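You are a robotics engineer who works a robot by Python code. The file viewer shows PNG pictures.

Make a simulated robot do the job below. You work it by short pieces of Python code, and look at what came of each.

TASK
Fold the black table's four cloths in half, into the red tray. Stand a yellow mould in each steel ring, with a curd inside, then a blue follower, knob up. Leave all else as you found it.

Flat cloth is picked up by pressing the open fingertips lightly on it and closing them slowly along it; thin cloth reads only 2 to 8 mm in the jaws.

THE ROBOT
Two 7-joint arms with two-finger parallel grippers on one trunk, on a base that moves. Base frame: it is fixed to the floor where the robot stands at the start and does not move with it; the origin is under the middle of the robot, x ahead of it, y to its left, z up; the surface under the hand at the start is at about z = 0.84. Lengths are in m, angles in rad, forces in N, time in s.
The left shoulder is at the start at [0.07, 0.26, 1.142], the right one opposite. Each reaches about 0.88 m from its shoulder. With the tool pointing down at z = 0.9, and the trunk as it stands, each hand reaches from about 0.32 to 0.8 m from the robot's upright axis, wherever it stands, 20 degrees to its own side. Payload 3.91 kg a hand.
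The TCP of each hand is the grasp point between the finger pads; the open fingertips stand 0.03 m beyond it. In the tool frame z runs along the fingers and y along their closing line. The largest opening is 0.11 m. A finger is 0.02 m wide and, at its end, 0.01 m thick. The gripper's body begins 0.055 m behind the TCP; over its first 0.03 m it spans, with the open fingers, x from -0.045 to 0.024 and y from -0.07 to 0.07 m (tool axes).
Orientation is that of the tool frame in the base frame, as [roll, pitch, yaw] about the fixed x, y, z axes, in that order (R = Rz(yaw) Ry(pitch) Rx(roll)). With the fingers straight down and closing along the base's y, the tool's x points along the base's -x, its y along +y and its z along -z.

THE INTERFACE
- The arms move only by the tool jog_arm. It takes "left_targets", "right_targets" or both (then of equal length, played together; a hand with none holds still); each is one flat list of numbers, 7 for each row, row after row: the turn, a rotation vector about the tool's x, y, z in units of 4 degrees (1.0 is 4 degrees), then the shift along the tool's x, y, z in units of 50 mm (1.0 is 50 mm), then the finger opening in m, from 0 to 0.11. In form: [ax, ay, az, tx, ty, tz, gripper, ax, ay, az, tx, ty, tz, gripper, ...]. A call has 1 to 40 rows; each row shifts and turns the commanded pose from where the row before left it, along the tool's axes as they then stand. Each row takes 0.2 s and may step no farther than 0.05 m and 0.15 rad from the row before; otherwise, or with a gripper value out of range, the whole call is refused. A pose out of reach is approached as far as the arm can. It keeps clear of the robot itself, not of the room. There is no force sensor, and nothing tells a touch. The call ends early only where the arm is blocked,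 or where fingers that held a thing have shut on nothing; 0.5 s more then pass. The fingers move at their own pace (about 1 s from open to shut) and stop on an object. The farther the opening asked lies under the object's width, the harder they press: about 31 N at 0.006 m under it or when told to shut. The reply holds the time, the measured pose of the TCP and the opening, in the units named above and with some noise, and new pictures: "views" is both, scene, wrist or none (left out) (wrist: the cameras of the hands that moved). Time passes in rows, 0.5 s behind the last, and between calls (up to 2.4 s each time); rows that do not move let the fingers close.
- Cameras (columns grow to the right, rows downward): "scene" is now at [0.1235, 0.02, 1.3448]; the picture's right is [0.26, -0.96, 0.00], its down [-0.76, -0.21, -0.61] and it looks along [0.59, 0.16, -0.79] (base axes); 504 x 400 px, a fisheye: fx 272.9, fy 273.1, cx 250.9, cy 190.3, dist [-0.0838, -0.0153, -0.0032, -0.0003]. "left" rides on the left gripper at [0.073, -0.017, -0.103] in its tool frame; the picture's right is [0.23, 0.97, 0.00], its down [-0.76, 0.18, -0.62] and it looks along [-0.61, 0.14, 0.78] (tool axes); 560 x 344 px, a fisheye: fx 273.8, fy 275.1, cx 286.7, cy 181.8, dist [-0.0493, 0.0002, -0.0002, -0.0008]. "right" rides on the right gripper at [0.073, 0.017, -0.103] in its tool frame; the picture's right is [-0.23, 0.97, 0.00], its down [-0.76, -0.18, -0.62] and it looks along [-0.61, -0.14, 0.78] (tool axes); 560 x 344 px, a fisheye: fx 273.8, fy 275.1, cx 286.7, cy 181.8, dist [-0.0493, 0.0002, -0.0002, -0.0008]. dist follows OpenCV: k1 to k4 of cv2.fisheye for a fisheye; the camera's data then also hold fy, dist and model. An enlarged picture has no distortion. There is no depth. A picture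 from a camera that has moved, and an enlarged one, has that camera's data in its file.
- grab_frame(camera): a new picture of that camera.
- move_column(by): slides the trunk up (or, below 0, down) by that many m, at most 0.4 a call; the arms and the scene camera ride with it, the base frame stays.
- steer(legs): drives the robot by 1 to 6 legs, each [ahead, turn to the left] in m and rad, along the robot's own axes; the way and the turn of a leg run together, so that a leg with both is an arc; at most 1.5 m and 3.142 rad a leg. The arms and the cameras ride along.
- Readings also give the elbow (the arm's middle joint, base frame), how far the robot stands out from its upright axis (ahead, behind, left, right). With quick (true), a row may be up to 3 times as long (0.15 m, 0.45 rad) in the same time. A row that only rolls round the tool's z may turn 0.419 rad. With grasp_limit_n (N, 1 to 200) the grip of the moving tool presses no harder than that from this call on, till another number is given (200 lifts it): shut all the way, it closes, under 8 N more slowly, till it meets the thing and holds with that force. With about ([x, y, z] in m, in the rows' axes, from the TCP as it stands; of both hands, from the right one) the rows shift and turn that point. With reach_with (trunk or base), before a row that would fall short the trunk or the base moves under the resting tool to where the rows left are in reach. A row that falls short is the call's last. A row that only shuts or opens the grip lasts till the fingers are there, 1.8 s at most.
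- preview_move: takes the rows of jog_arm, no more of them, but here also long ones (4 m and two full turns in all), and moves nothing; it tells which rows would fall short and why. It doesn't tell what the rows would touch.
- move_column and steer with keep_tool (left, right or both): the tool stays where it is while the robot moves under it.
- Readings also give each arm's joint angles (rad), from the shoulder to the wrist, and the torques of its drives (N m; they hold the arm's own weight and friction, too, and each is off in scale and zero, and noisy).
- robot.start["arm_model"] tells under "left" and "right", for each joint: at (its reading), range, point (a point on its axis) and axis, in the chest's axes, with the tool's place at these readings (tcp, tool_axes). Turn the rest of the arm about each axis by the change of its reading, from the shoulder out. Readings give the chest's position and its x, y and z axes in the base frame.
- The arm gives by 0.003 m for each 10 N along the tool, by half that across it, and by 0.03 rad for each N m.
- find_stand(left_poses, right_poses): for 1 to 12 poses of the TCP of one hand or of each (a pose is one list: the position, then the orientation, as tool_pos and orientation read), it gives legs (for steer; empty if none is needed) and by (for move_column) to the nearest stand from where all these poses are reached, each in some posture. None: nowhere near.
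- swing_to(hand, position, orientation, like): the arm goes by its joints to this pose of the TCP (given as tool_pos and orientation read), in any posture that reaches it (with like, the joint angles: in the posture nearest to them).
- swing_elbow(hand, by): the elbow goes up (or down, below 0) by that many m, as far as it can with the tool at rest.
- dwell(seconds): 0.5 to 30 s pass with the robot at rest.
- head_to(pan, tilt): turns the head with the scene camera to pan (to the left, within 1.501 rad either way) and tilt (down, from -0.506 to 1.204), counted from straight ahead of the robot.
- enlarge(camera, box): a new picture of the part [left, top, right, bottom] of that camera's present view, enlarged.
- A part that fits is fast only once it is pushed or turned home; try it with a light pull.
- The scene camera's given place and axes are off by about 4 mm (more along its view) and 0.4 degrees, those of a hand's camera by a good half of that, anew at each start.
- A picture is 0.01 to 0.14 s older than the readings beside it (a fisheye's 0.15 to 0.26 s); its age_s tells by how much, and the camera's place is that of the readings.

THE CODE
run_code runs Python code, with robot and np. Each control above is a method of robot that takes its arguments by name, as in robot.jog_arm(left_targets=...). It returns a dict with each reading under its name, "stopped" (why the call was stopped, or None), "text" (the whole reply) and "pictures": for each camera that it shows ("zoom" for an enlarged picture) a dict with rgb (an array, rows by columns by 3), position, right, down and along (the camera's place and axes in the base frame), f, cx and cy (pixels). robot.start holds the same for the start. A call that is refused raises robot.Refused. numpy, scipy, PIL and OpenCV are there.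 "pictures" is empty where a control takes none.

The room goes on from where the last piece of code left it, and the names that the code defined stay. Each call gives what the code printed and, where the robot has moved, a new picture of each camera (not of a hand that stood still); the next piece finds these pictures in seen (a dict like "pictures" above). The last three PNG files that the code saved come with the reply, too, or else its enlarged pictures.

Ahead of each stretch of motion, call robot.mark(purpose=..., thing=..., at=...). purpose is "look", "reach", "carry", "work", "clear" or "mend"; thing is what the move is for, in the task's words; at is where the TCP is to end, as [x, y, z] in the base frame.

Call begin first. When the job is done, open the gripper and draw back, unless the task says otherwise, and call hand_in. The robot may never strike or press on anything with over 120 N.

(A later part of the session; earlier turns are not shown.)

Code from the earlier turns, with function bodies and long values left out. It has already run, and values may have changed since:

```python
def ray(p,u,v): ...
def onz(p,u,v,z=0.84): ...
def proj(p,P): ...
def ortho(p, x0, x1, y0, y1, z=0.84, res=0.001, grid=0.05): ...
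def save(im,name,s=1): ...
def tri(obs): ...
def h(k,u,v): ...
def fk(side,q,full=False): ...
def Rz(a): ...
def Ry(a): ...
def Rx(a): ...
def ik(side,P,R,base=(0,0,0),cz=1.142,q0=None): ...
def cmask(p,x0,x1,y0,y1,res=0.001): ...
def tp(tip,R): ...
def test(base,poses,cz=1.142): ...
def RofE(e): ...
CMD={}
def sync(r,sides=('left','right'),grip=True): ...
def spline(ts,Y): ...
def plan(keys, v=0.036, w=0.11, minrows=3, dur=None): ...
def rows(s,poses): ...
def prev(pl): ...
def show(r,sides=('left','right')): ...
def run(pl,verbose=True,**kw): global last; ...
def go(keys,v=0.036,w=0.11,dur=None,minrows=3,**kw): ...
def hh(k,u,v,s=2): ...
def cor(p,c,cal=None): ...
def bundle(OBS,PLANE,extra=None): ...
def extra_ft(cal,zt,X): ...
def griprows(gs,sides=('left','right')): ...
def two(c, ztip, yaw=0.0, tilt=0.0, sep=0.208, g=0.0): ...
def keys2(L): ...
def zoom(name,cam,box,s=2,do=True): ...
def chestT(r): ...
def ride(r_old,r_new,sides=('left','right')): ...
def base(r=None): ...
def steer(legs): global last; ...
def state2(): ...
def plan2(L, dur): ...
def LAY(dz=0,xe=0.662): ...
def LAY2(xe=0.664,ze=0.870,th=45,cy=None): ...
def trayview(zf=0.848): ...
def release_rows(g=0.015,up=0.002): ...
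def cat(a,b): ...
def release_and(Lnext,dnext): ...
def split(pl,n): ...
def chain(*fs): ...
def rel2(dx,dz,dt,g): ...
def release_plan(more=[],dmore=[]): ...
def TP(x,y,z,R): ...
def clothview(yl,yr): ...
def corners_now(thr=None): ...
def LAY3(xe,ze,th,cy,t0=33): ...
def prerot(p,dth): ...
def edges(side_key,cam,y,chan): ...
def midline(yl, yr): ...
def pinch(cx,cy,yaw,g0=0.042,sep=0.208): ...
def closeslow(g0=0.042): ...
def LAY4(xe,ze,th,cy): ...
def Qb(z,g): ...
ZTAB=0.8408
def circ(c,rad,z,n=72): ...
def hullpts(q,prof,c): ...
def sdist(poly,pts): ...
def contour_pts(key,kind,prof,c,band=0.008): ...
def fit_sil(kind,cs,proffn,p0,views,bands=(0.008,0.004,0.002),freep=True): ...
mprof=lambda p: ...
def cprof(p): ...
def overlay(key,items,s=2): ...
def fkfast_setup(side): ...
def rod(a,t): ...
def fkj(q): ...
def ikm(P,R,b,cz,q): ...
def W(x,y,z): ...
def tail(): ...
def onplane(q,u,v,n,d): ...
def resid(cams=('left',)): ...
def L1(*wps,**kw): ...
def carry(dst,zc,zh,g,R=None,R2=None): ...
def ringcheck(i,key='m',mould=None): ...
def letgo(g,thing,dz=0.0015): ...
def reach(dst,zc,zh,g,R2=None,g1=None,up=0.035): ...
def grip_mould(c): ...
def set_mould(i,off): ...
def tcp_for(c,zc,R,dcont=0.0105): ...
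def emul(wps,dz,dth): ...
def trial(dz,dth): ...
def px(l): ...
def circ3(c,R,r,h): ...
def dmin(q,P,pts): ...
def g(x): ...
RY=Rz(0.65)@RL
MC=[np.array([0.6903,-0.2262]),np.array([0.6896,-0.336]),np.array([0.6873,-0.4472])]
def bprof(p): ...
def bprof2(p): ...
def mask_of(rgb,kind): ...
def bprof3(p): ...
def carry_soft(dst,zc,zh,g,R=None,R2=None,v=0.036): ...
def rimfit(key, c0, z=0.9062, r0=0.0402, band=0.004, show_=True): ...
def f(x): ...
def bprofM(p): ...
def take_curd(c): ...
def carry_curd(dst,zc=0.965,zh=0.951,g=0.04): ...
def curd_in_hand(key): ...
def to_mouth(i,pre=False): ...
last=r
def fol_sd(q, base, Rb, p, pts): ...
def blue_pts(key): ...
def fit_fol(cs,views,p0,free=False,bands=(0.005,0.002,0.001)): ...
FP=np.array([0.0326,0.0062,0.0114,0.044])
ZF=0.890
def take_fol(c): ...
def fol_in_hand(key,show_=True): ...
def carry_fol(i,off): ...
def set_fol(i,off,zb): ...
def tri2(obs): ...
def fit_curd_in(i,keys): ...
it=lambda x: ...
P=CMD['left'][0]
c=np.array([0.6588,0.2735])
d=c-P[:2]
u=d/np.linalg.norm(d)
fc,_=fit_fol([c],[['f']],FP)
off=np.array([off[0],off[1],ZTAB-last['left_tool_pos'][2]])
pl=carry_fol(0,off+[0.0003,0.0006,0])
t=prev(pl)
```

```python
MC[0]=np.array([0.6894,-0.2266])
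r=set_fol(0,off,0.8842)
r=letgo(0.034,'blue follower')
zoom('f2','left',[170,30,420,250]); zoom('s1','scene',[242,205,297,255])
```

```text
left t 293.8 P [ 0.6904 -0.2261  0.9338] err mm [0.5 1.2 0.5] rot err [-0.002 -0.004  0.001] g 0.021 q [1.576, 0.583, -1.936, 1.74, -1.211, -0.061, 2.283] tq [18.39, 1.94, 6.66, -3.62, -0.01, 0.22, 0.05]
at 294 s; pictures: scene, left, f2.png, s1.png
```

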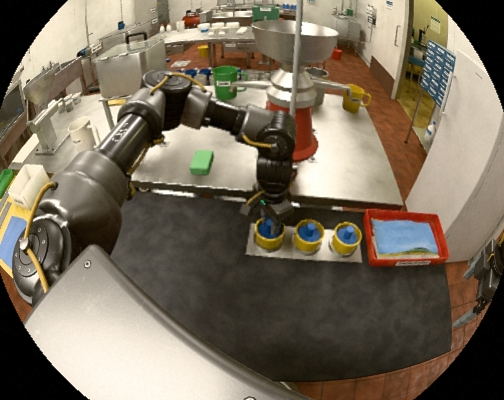

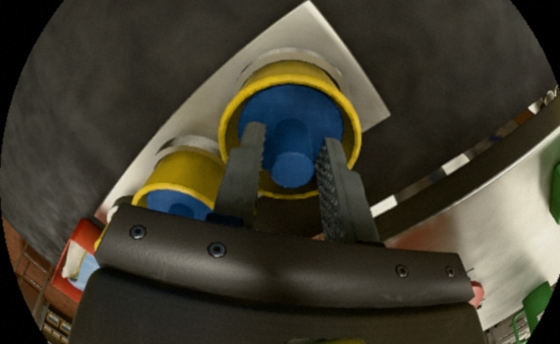

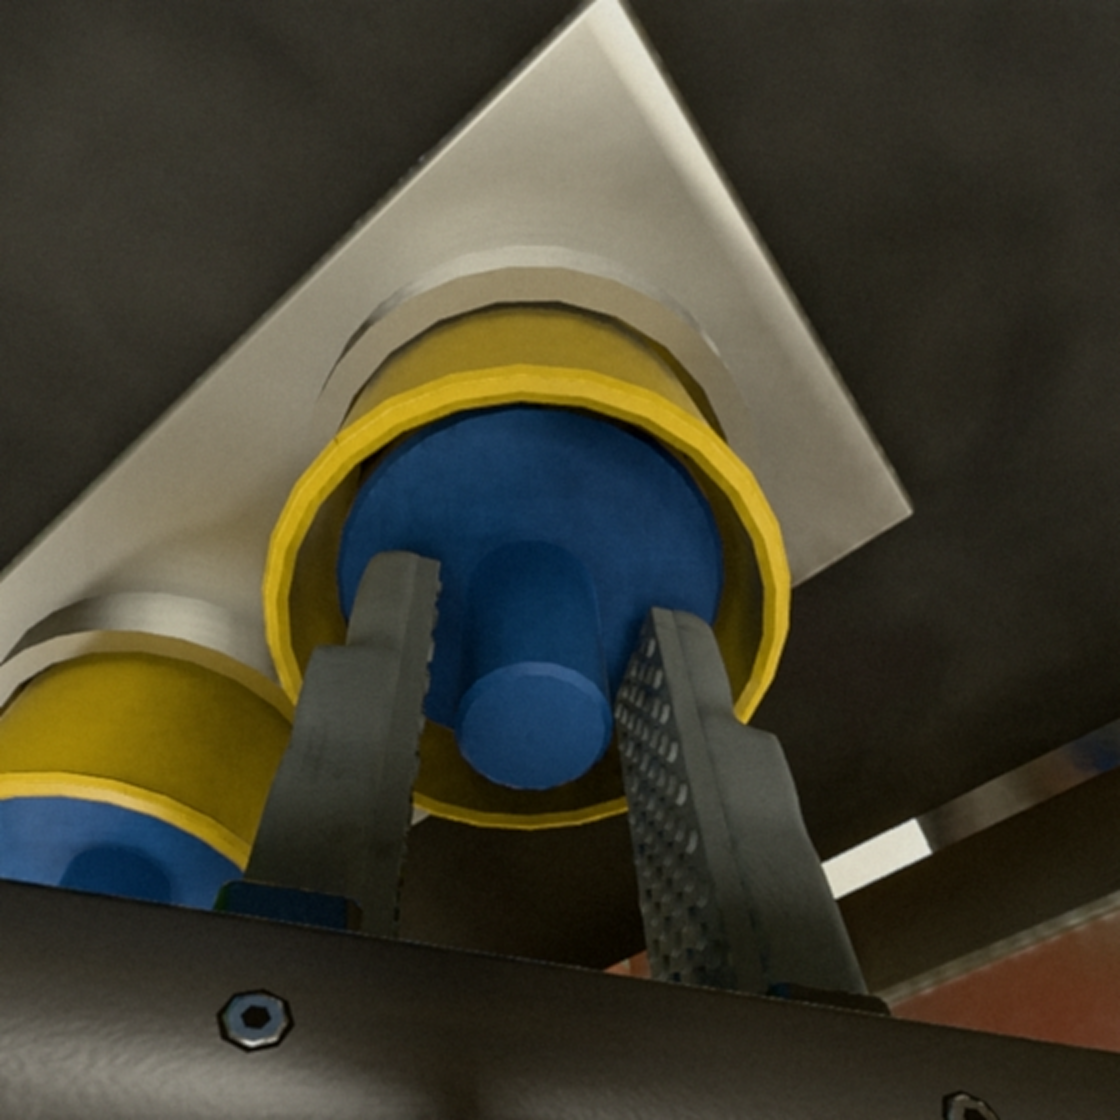

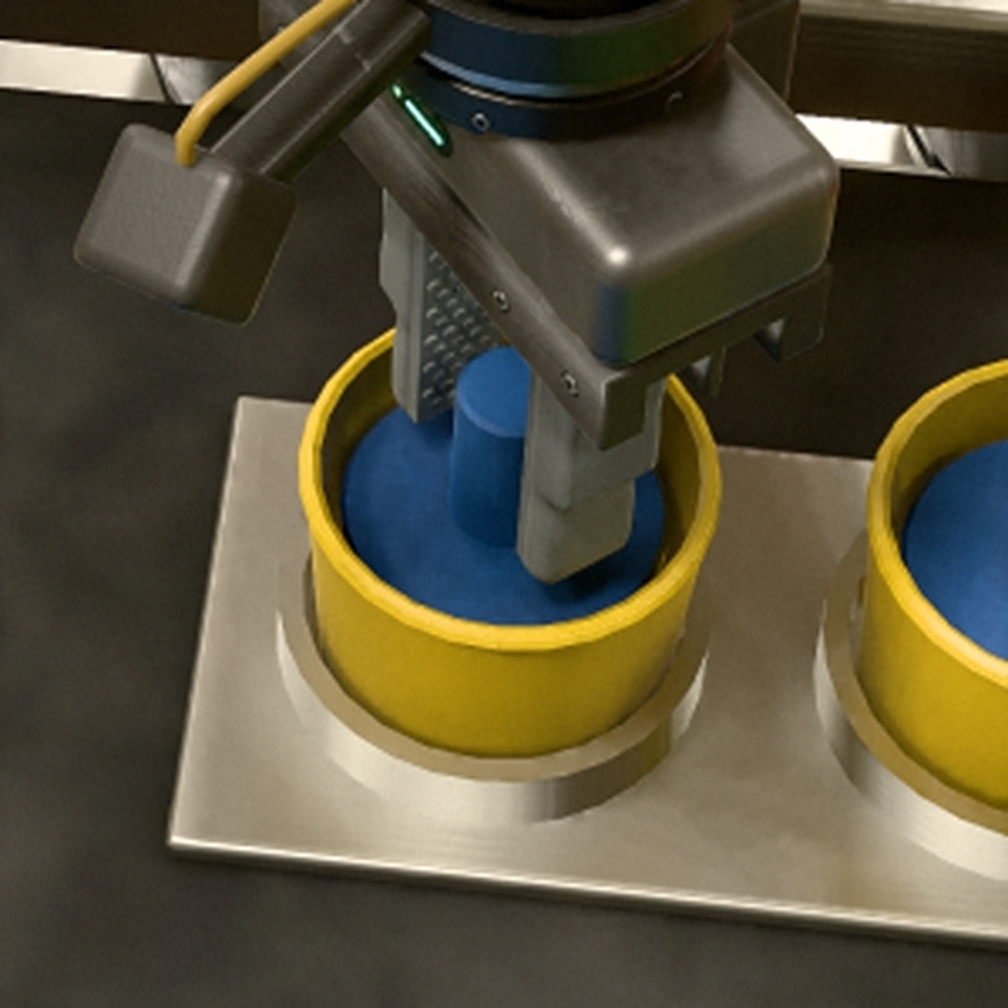

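```python
P=CMD['left'][0]
pl=L1(([P[0],P[1]+0.001,0.968],RY,0.036),([P[0]-0.03,P[1]+0.04,1.015],RY,0.08),([0.59,-0.06,1.06],RY,0.11),v=0.042,dur=[2.5,2,5])
t=prev(pl); print(t); assert 'every row' in t
robot.mark(purpose='clear',thing='blue follower',at=[0.59,-0.06,1.06])
r=run(pl)
zoom('s1','scene',[235,200,375,275]); zoom('s2','scene',[355,195,460,280])
save(robot.grab_frame(camera='scene')['pictures']['scene']['rgb'],'sc.png',2)
```

```text
every row is in reach
left t 296.9 P [ 0.5902 -0.0589  1.0603] err mm [0.2 1.1 0.3] rot err [-0.005  0.001  0.001] g 0.1098 q [2.065, 1.038, -2.091, 2.496, -1.321, 0.077, 2.539] tq [9.5, -4.77, 5.33, -5.02, 0.17, 0.24, 0.11]
at 297 s; pictures: scene, left, s1.png, s2.png, sc.png
```

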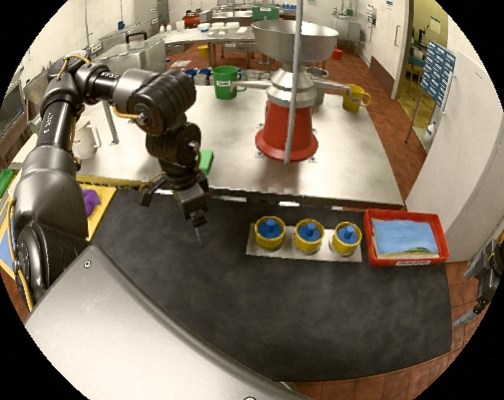

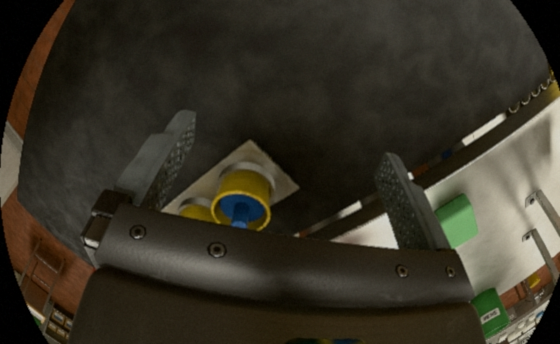

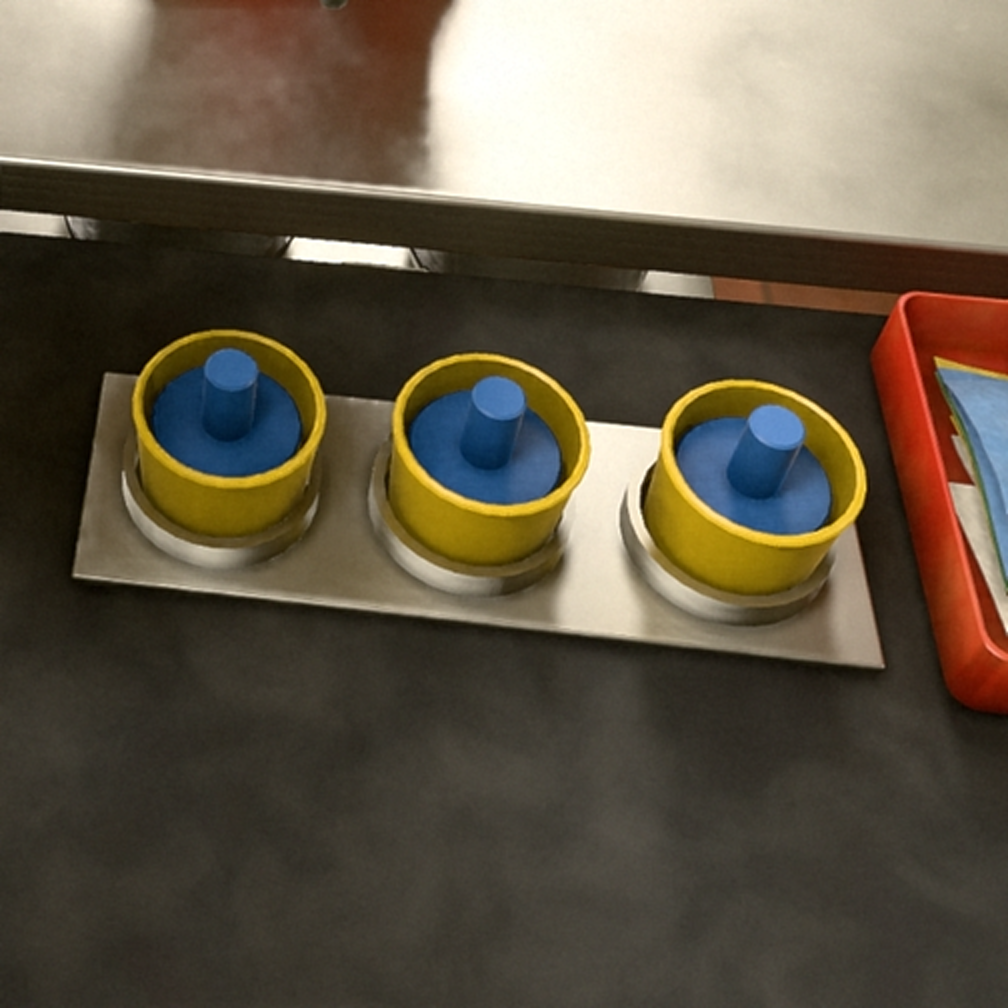

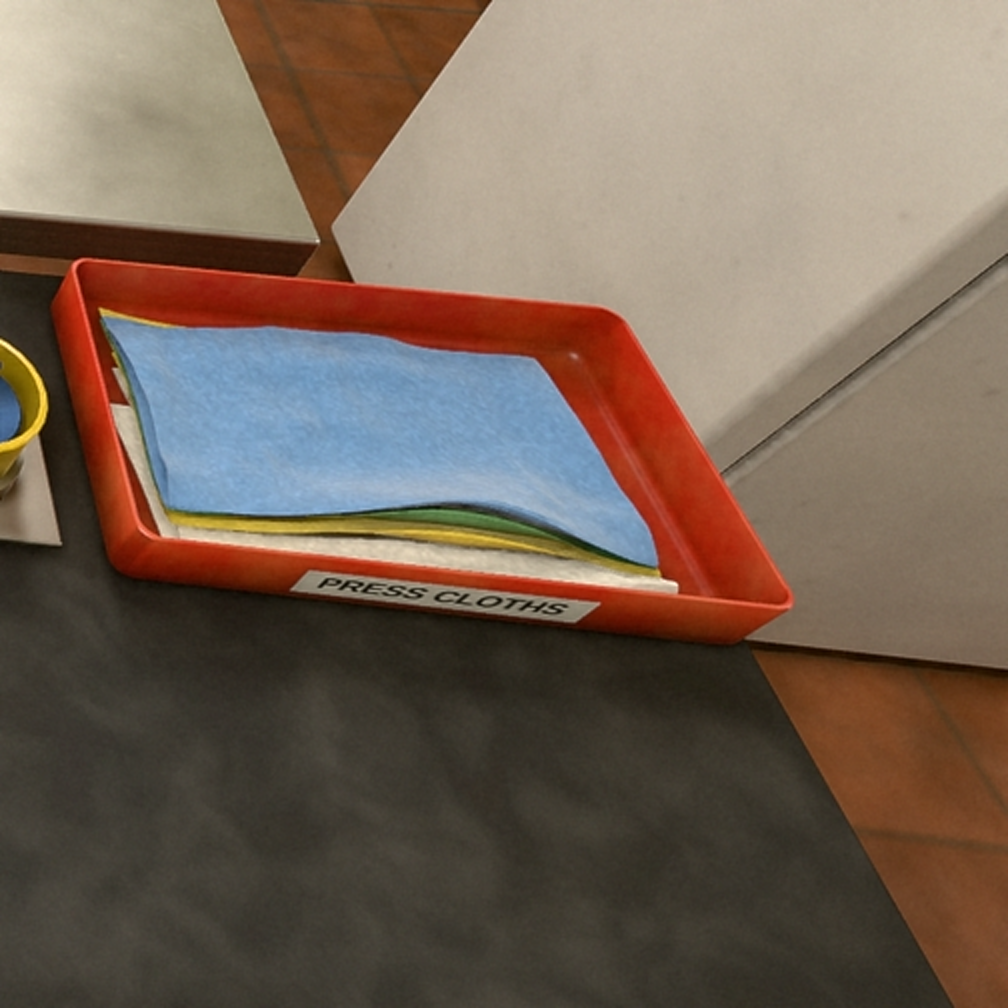

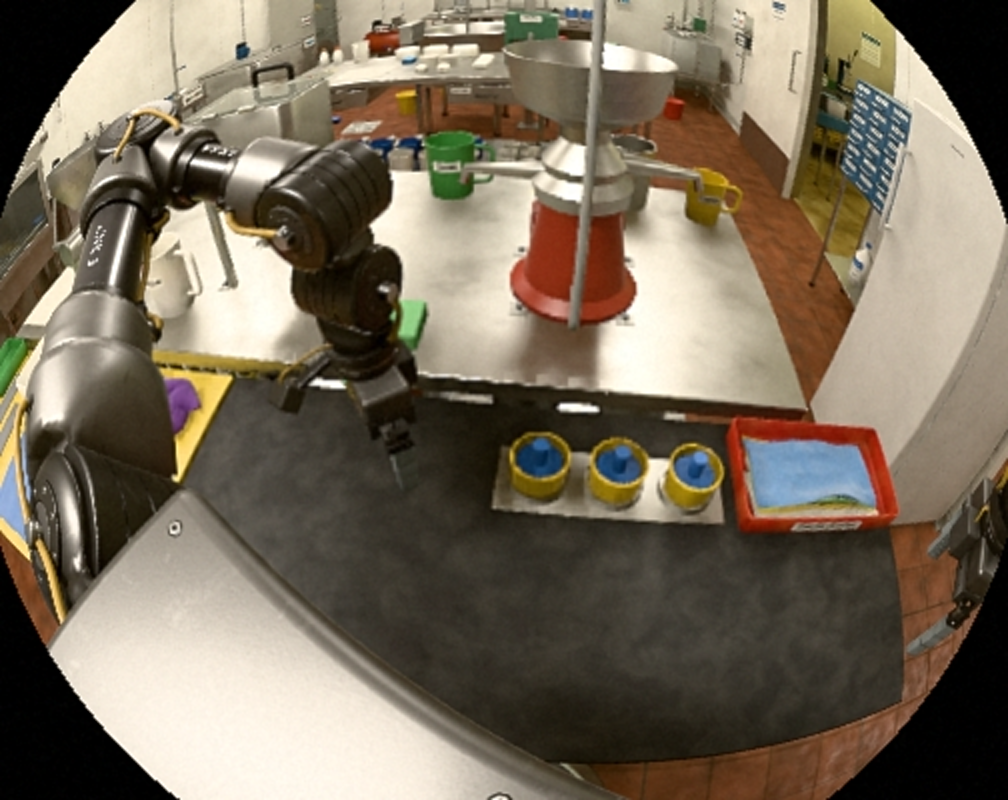

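Request:
hand_in()

```text
Handed in.
```

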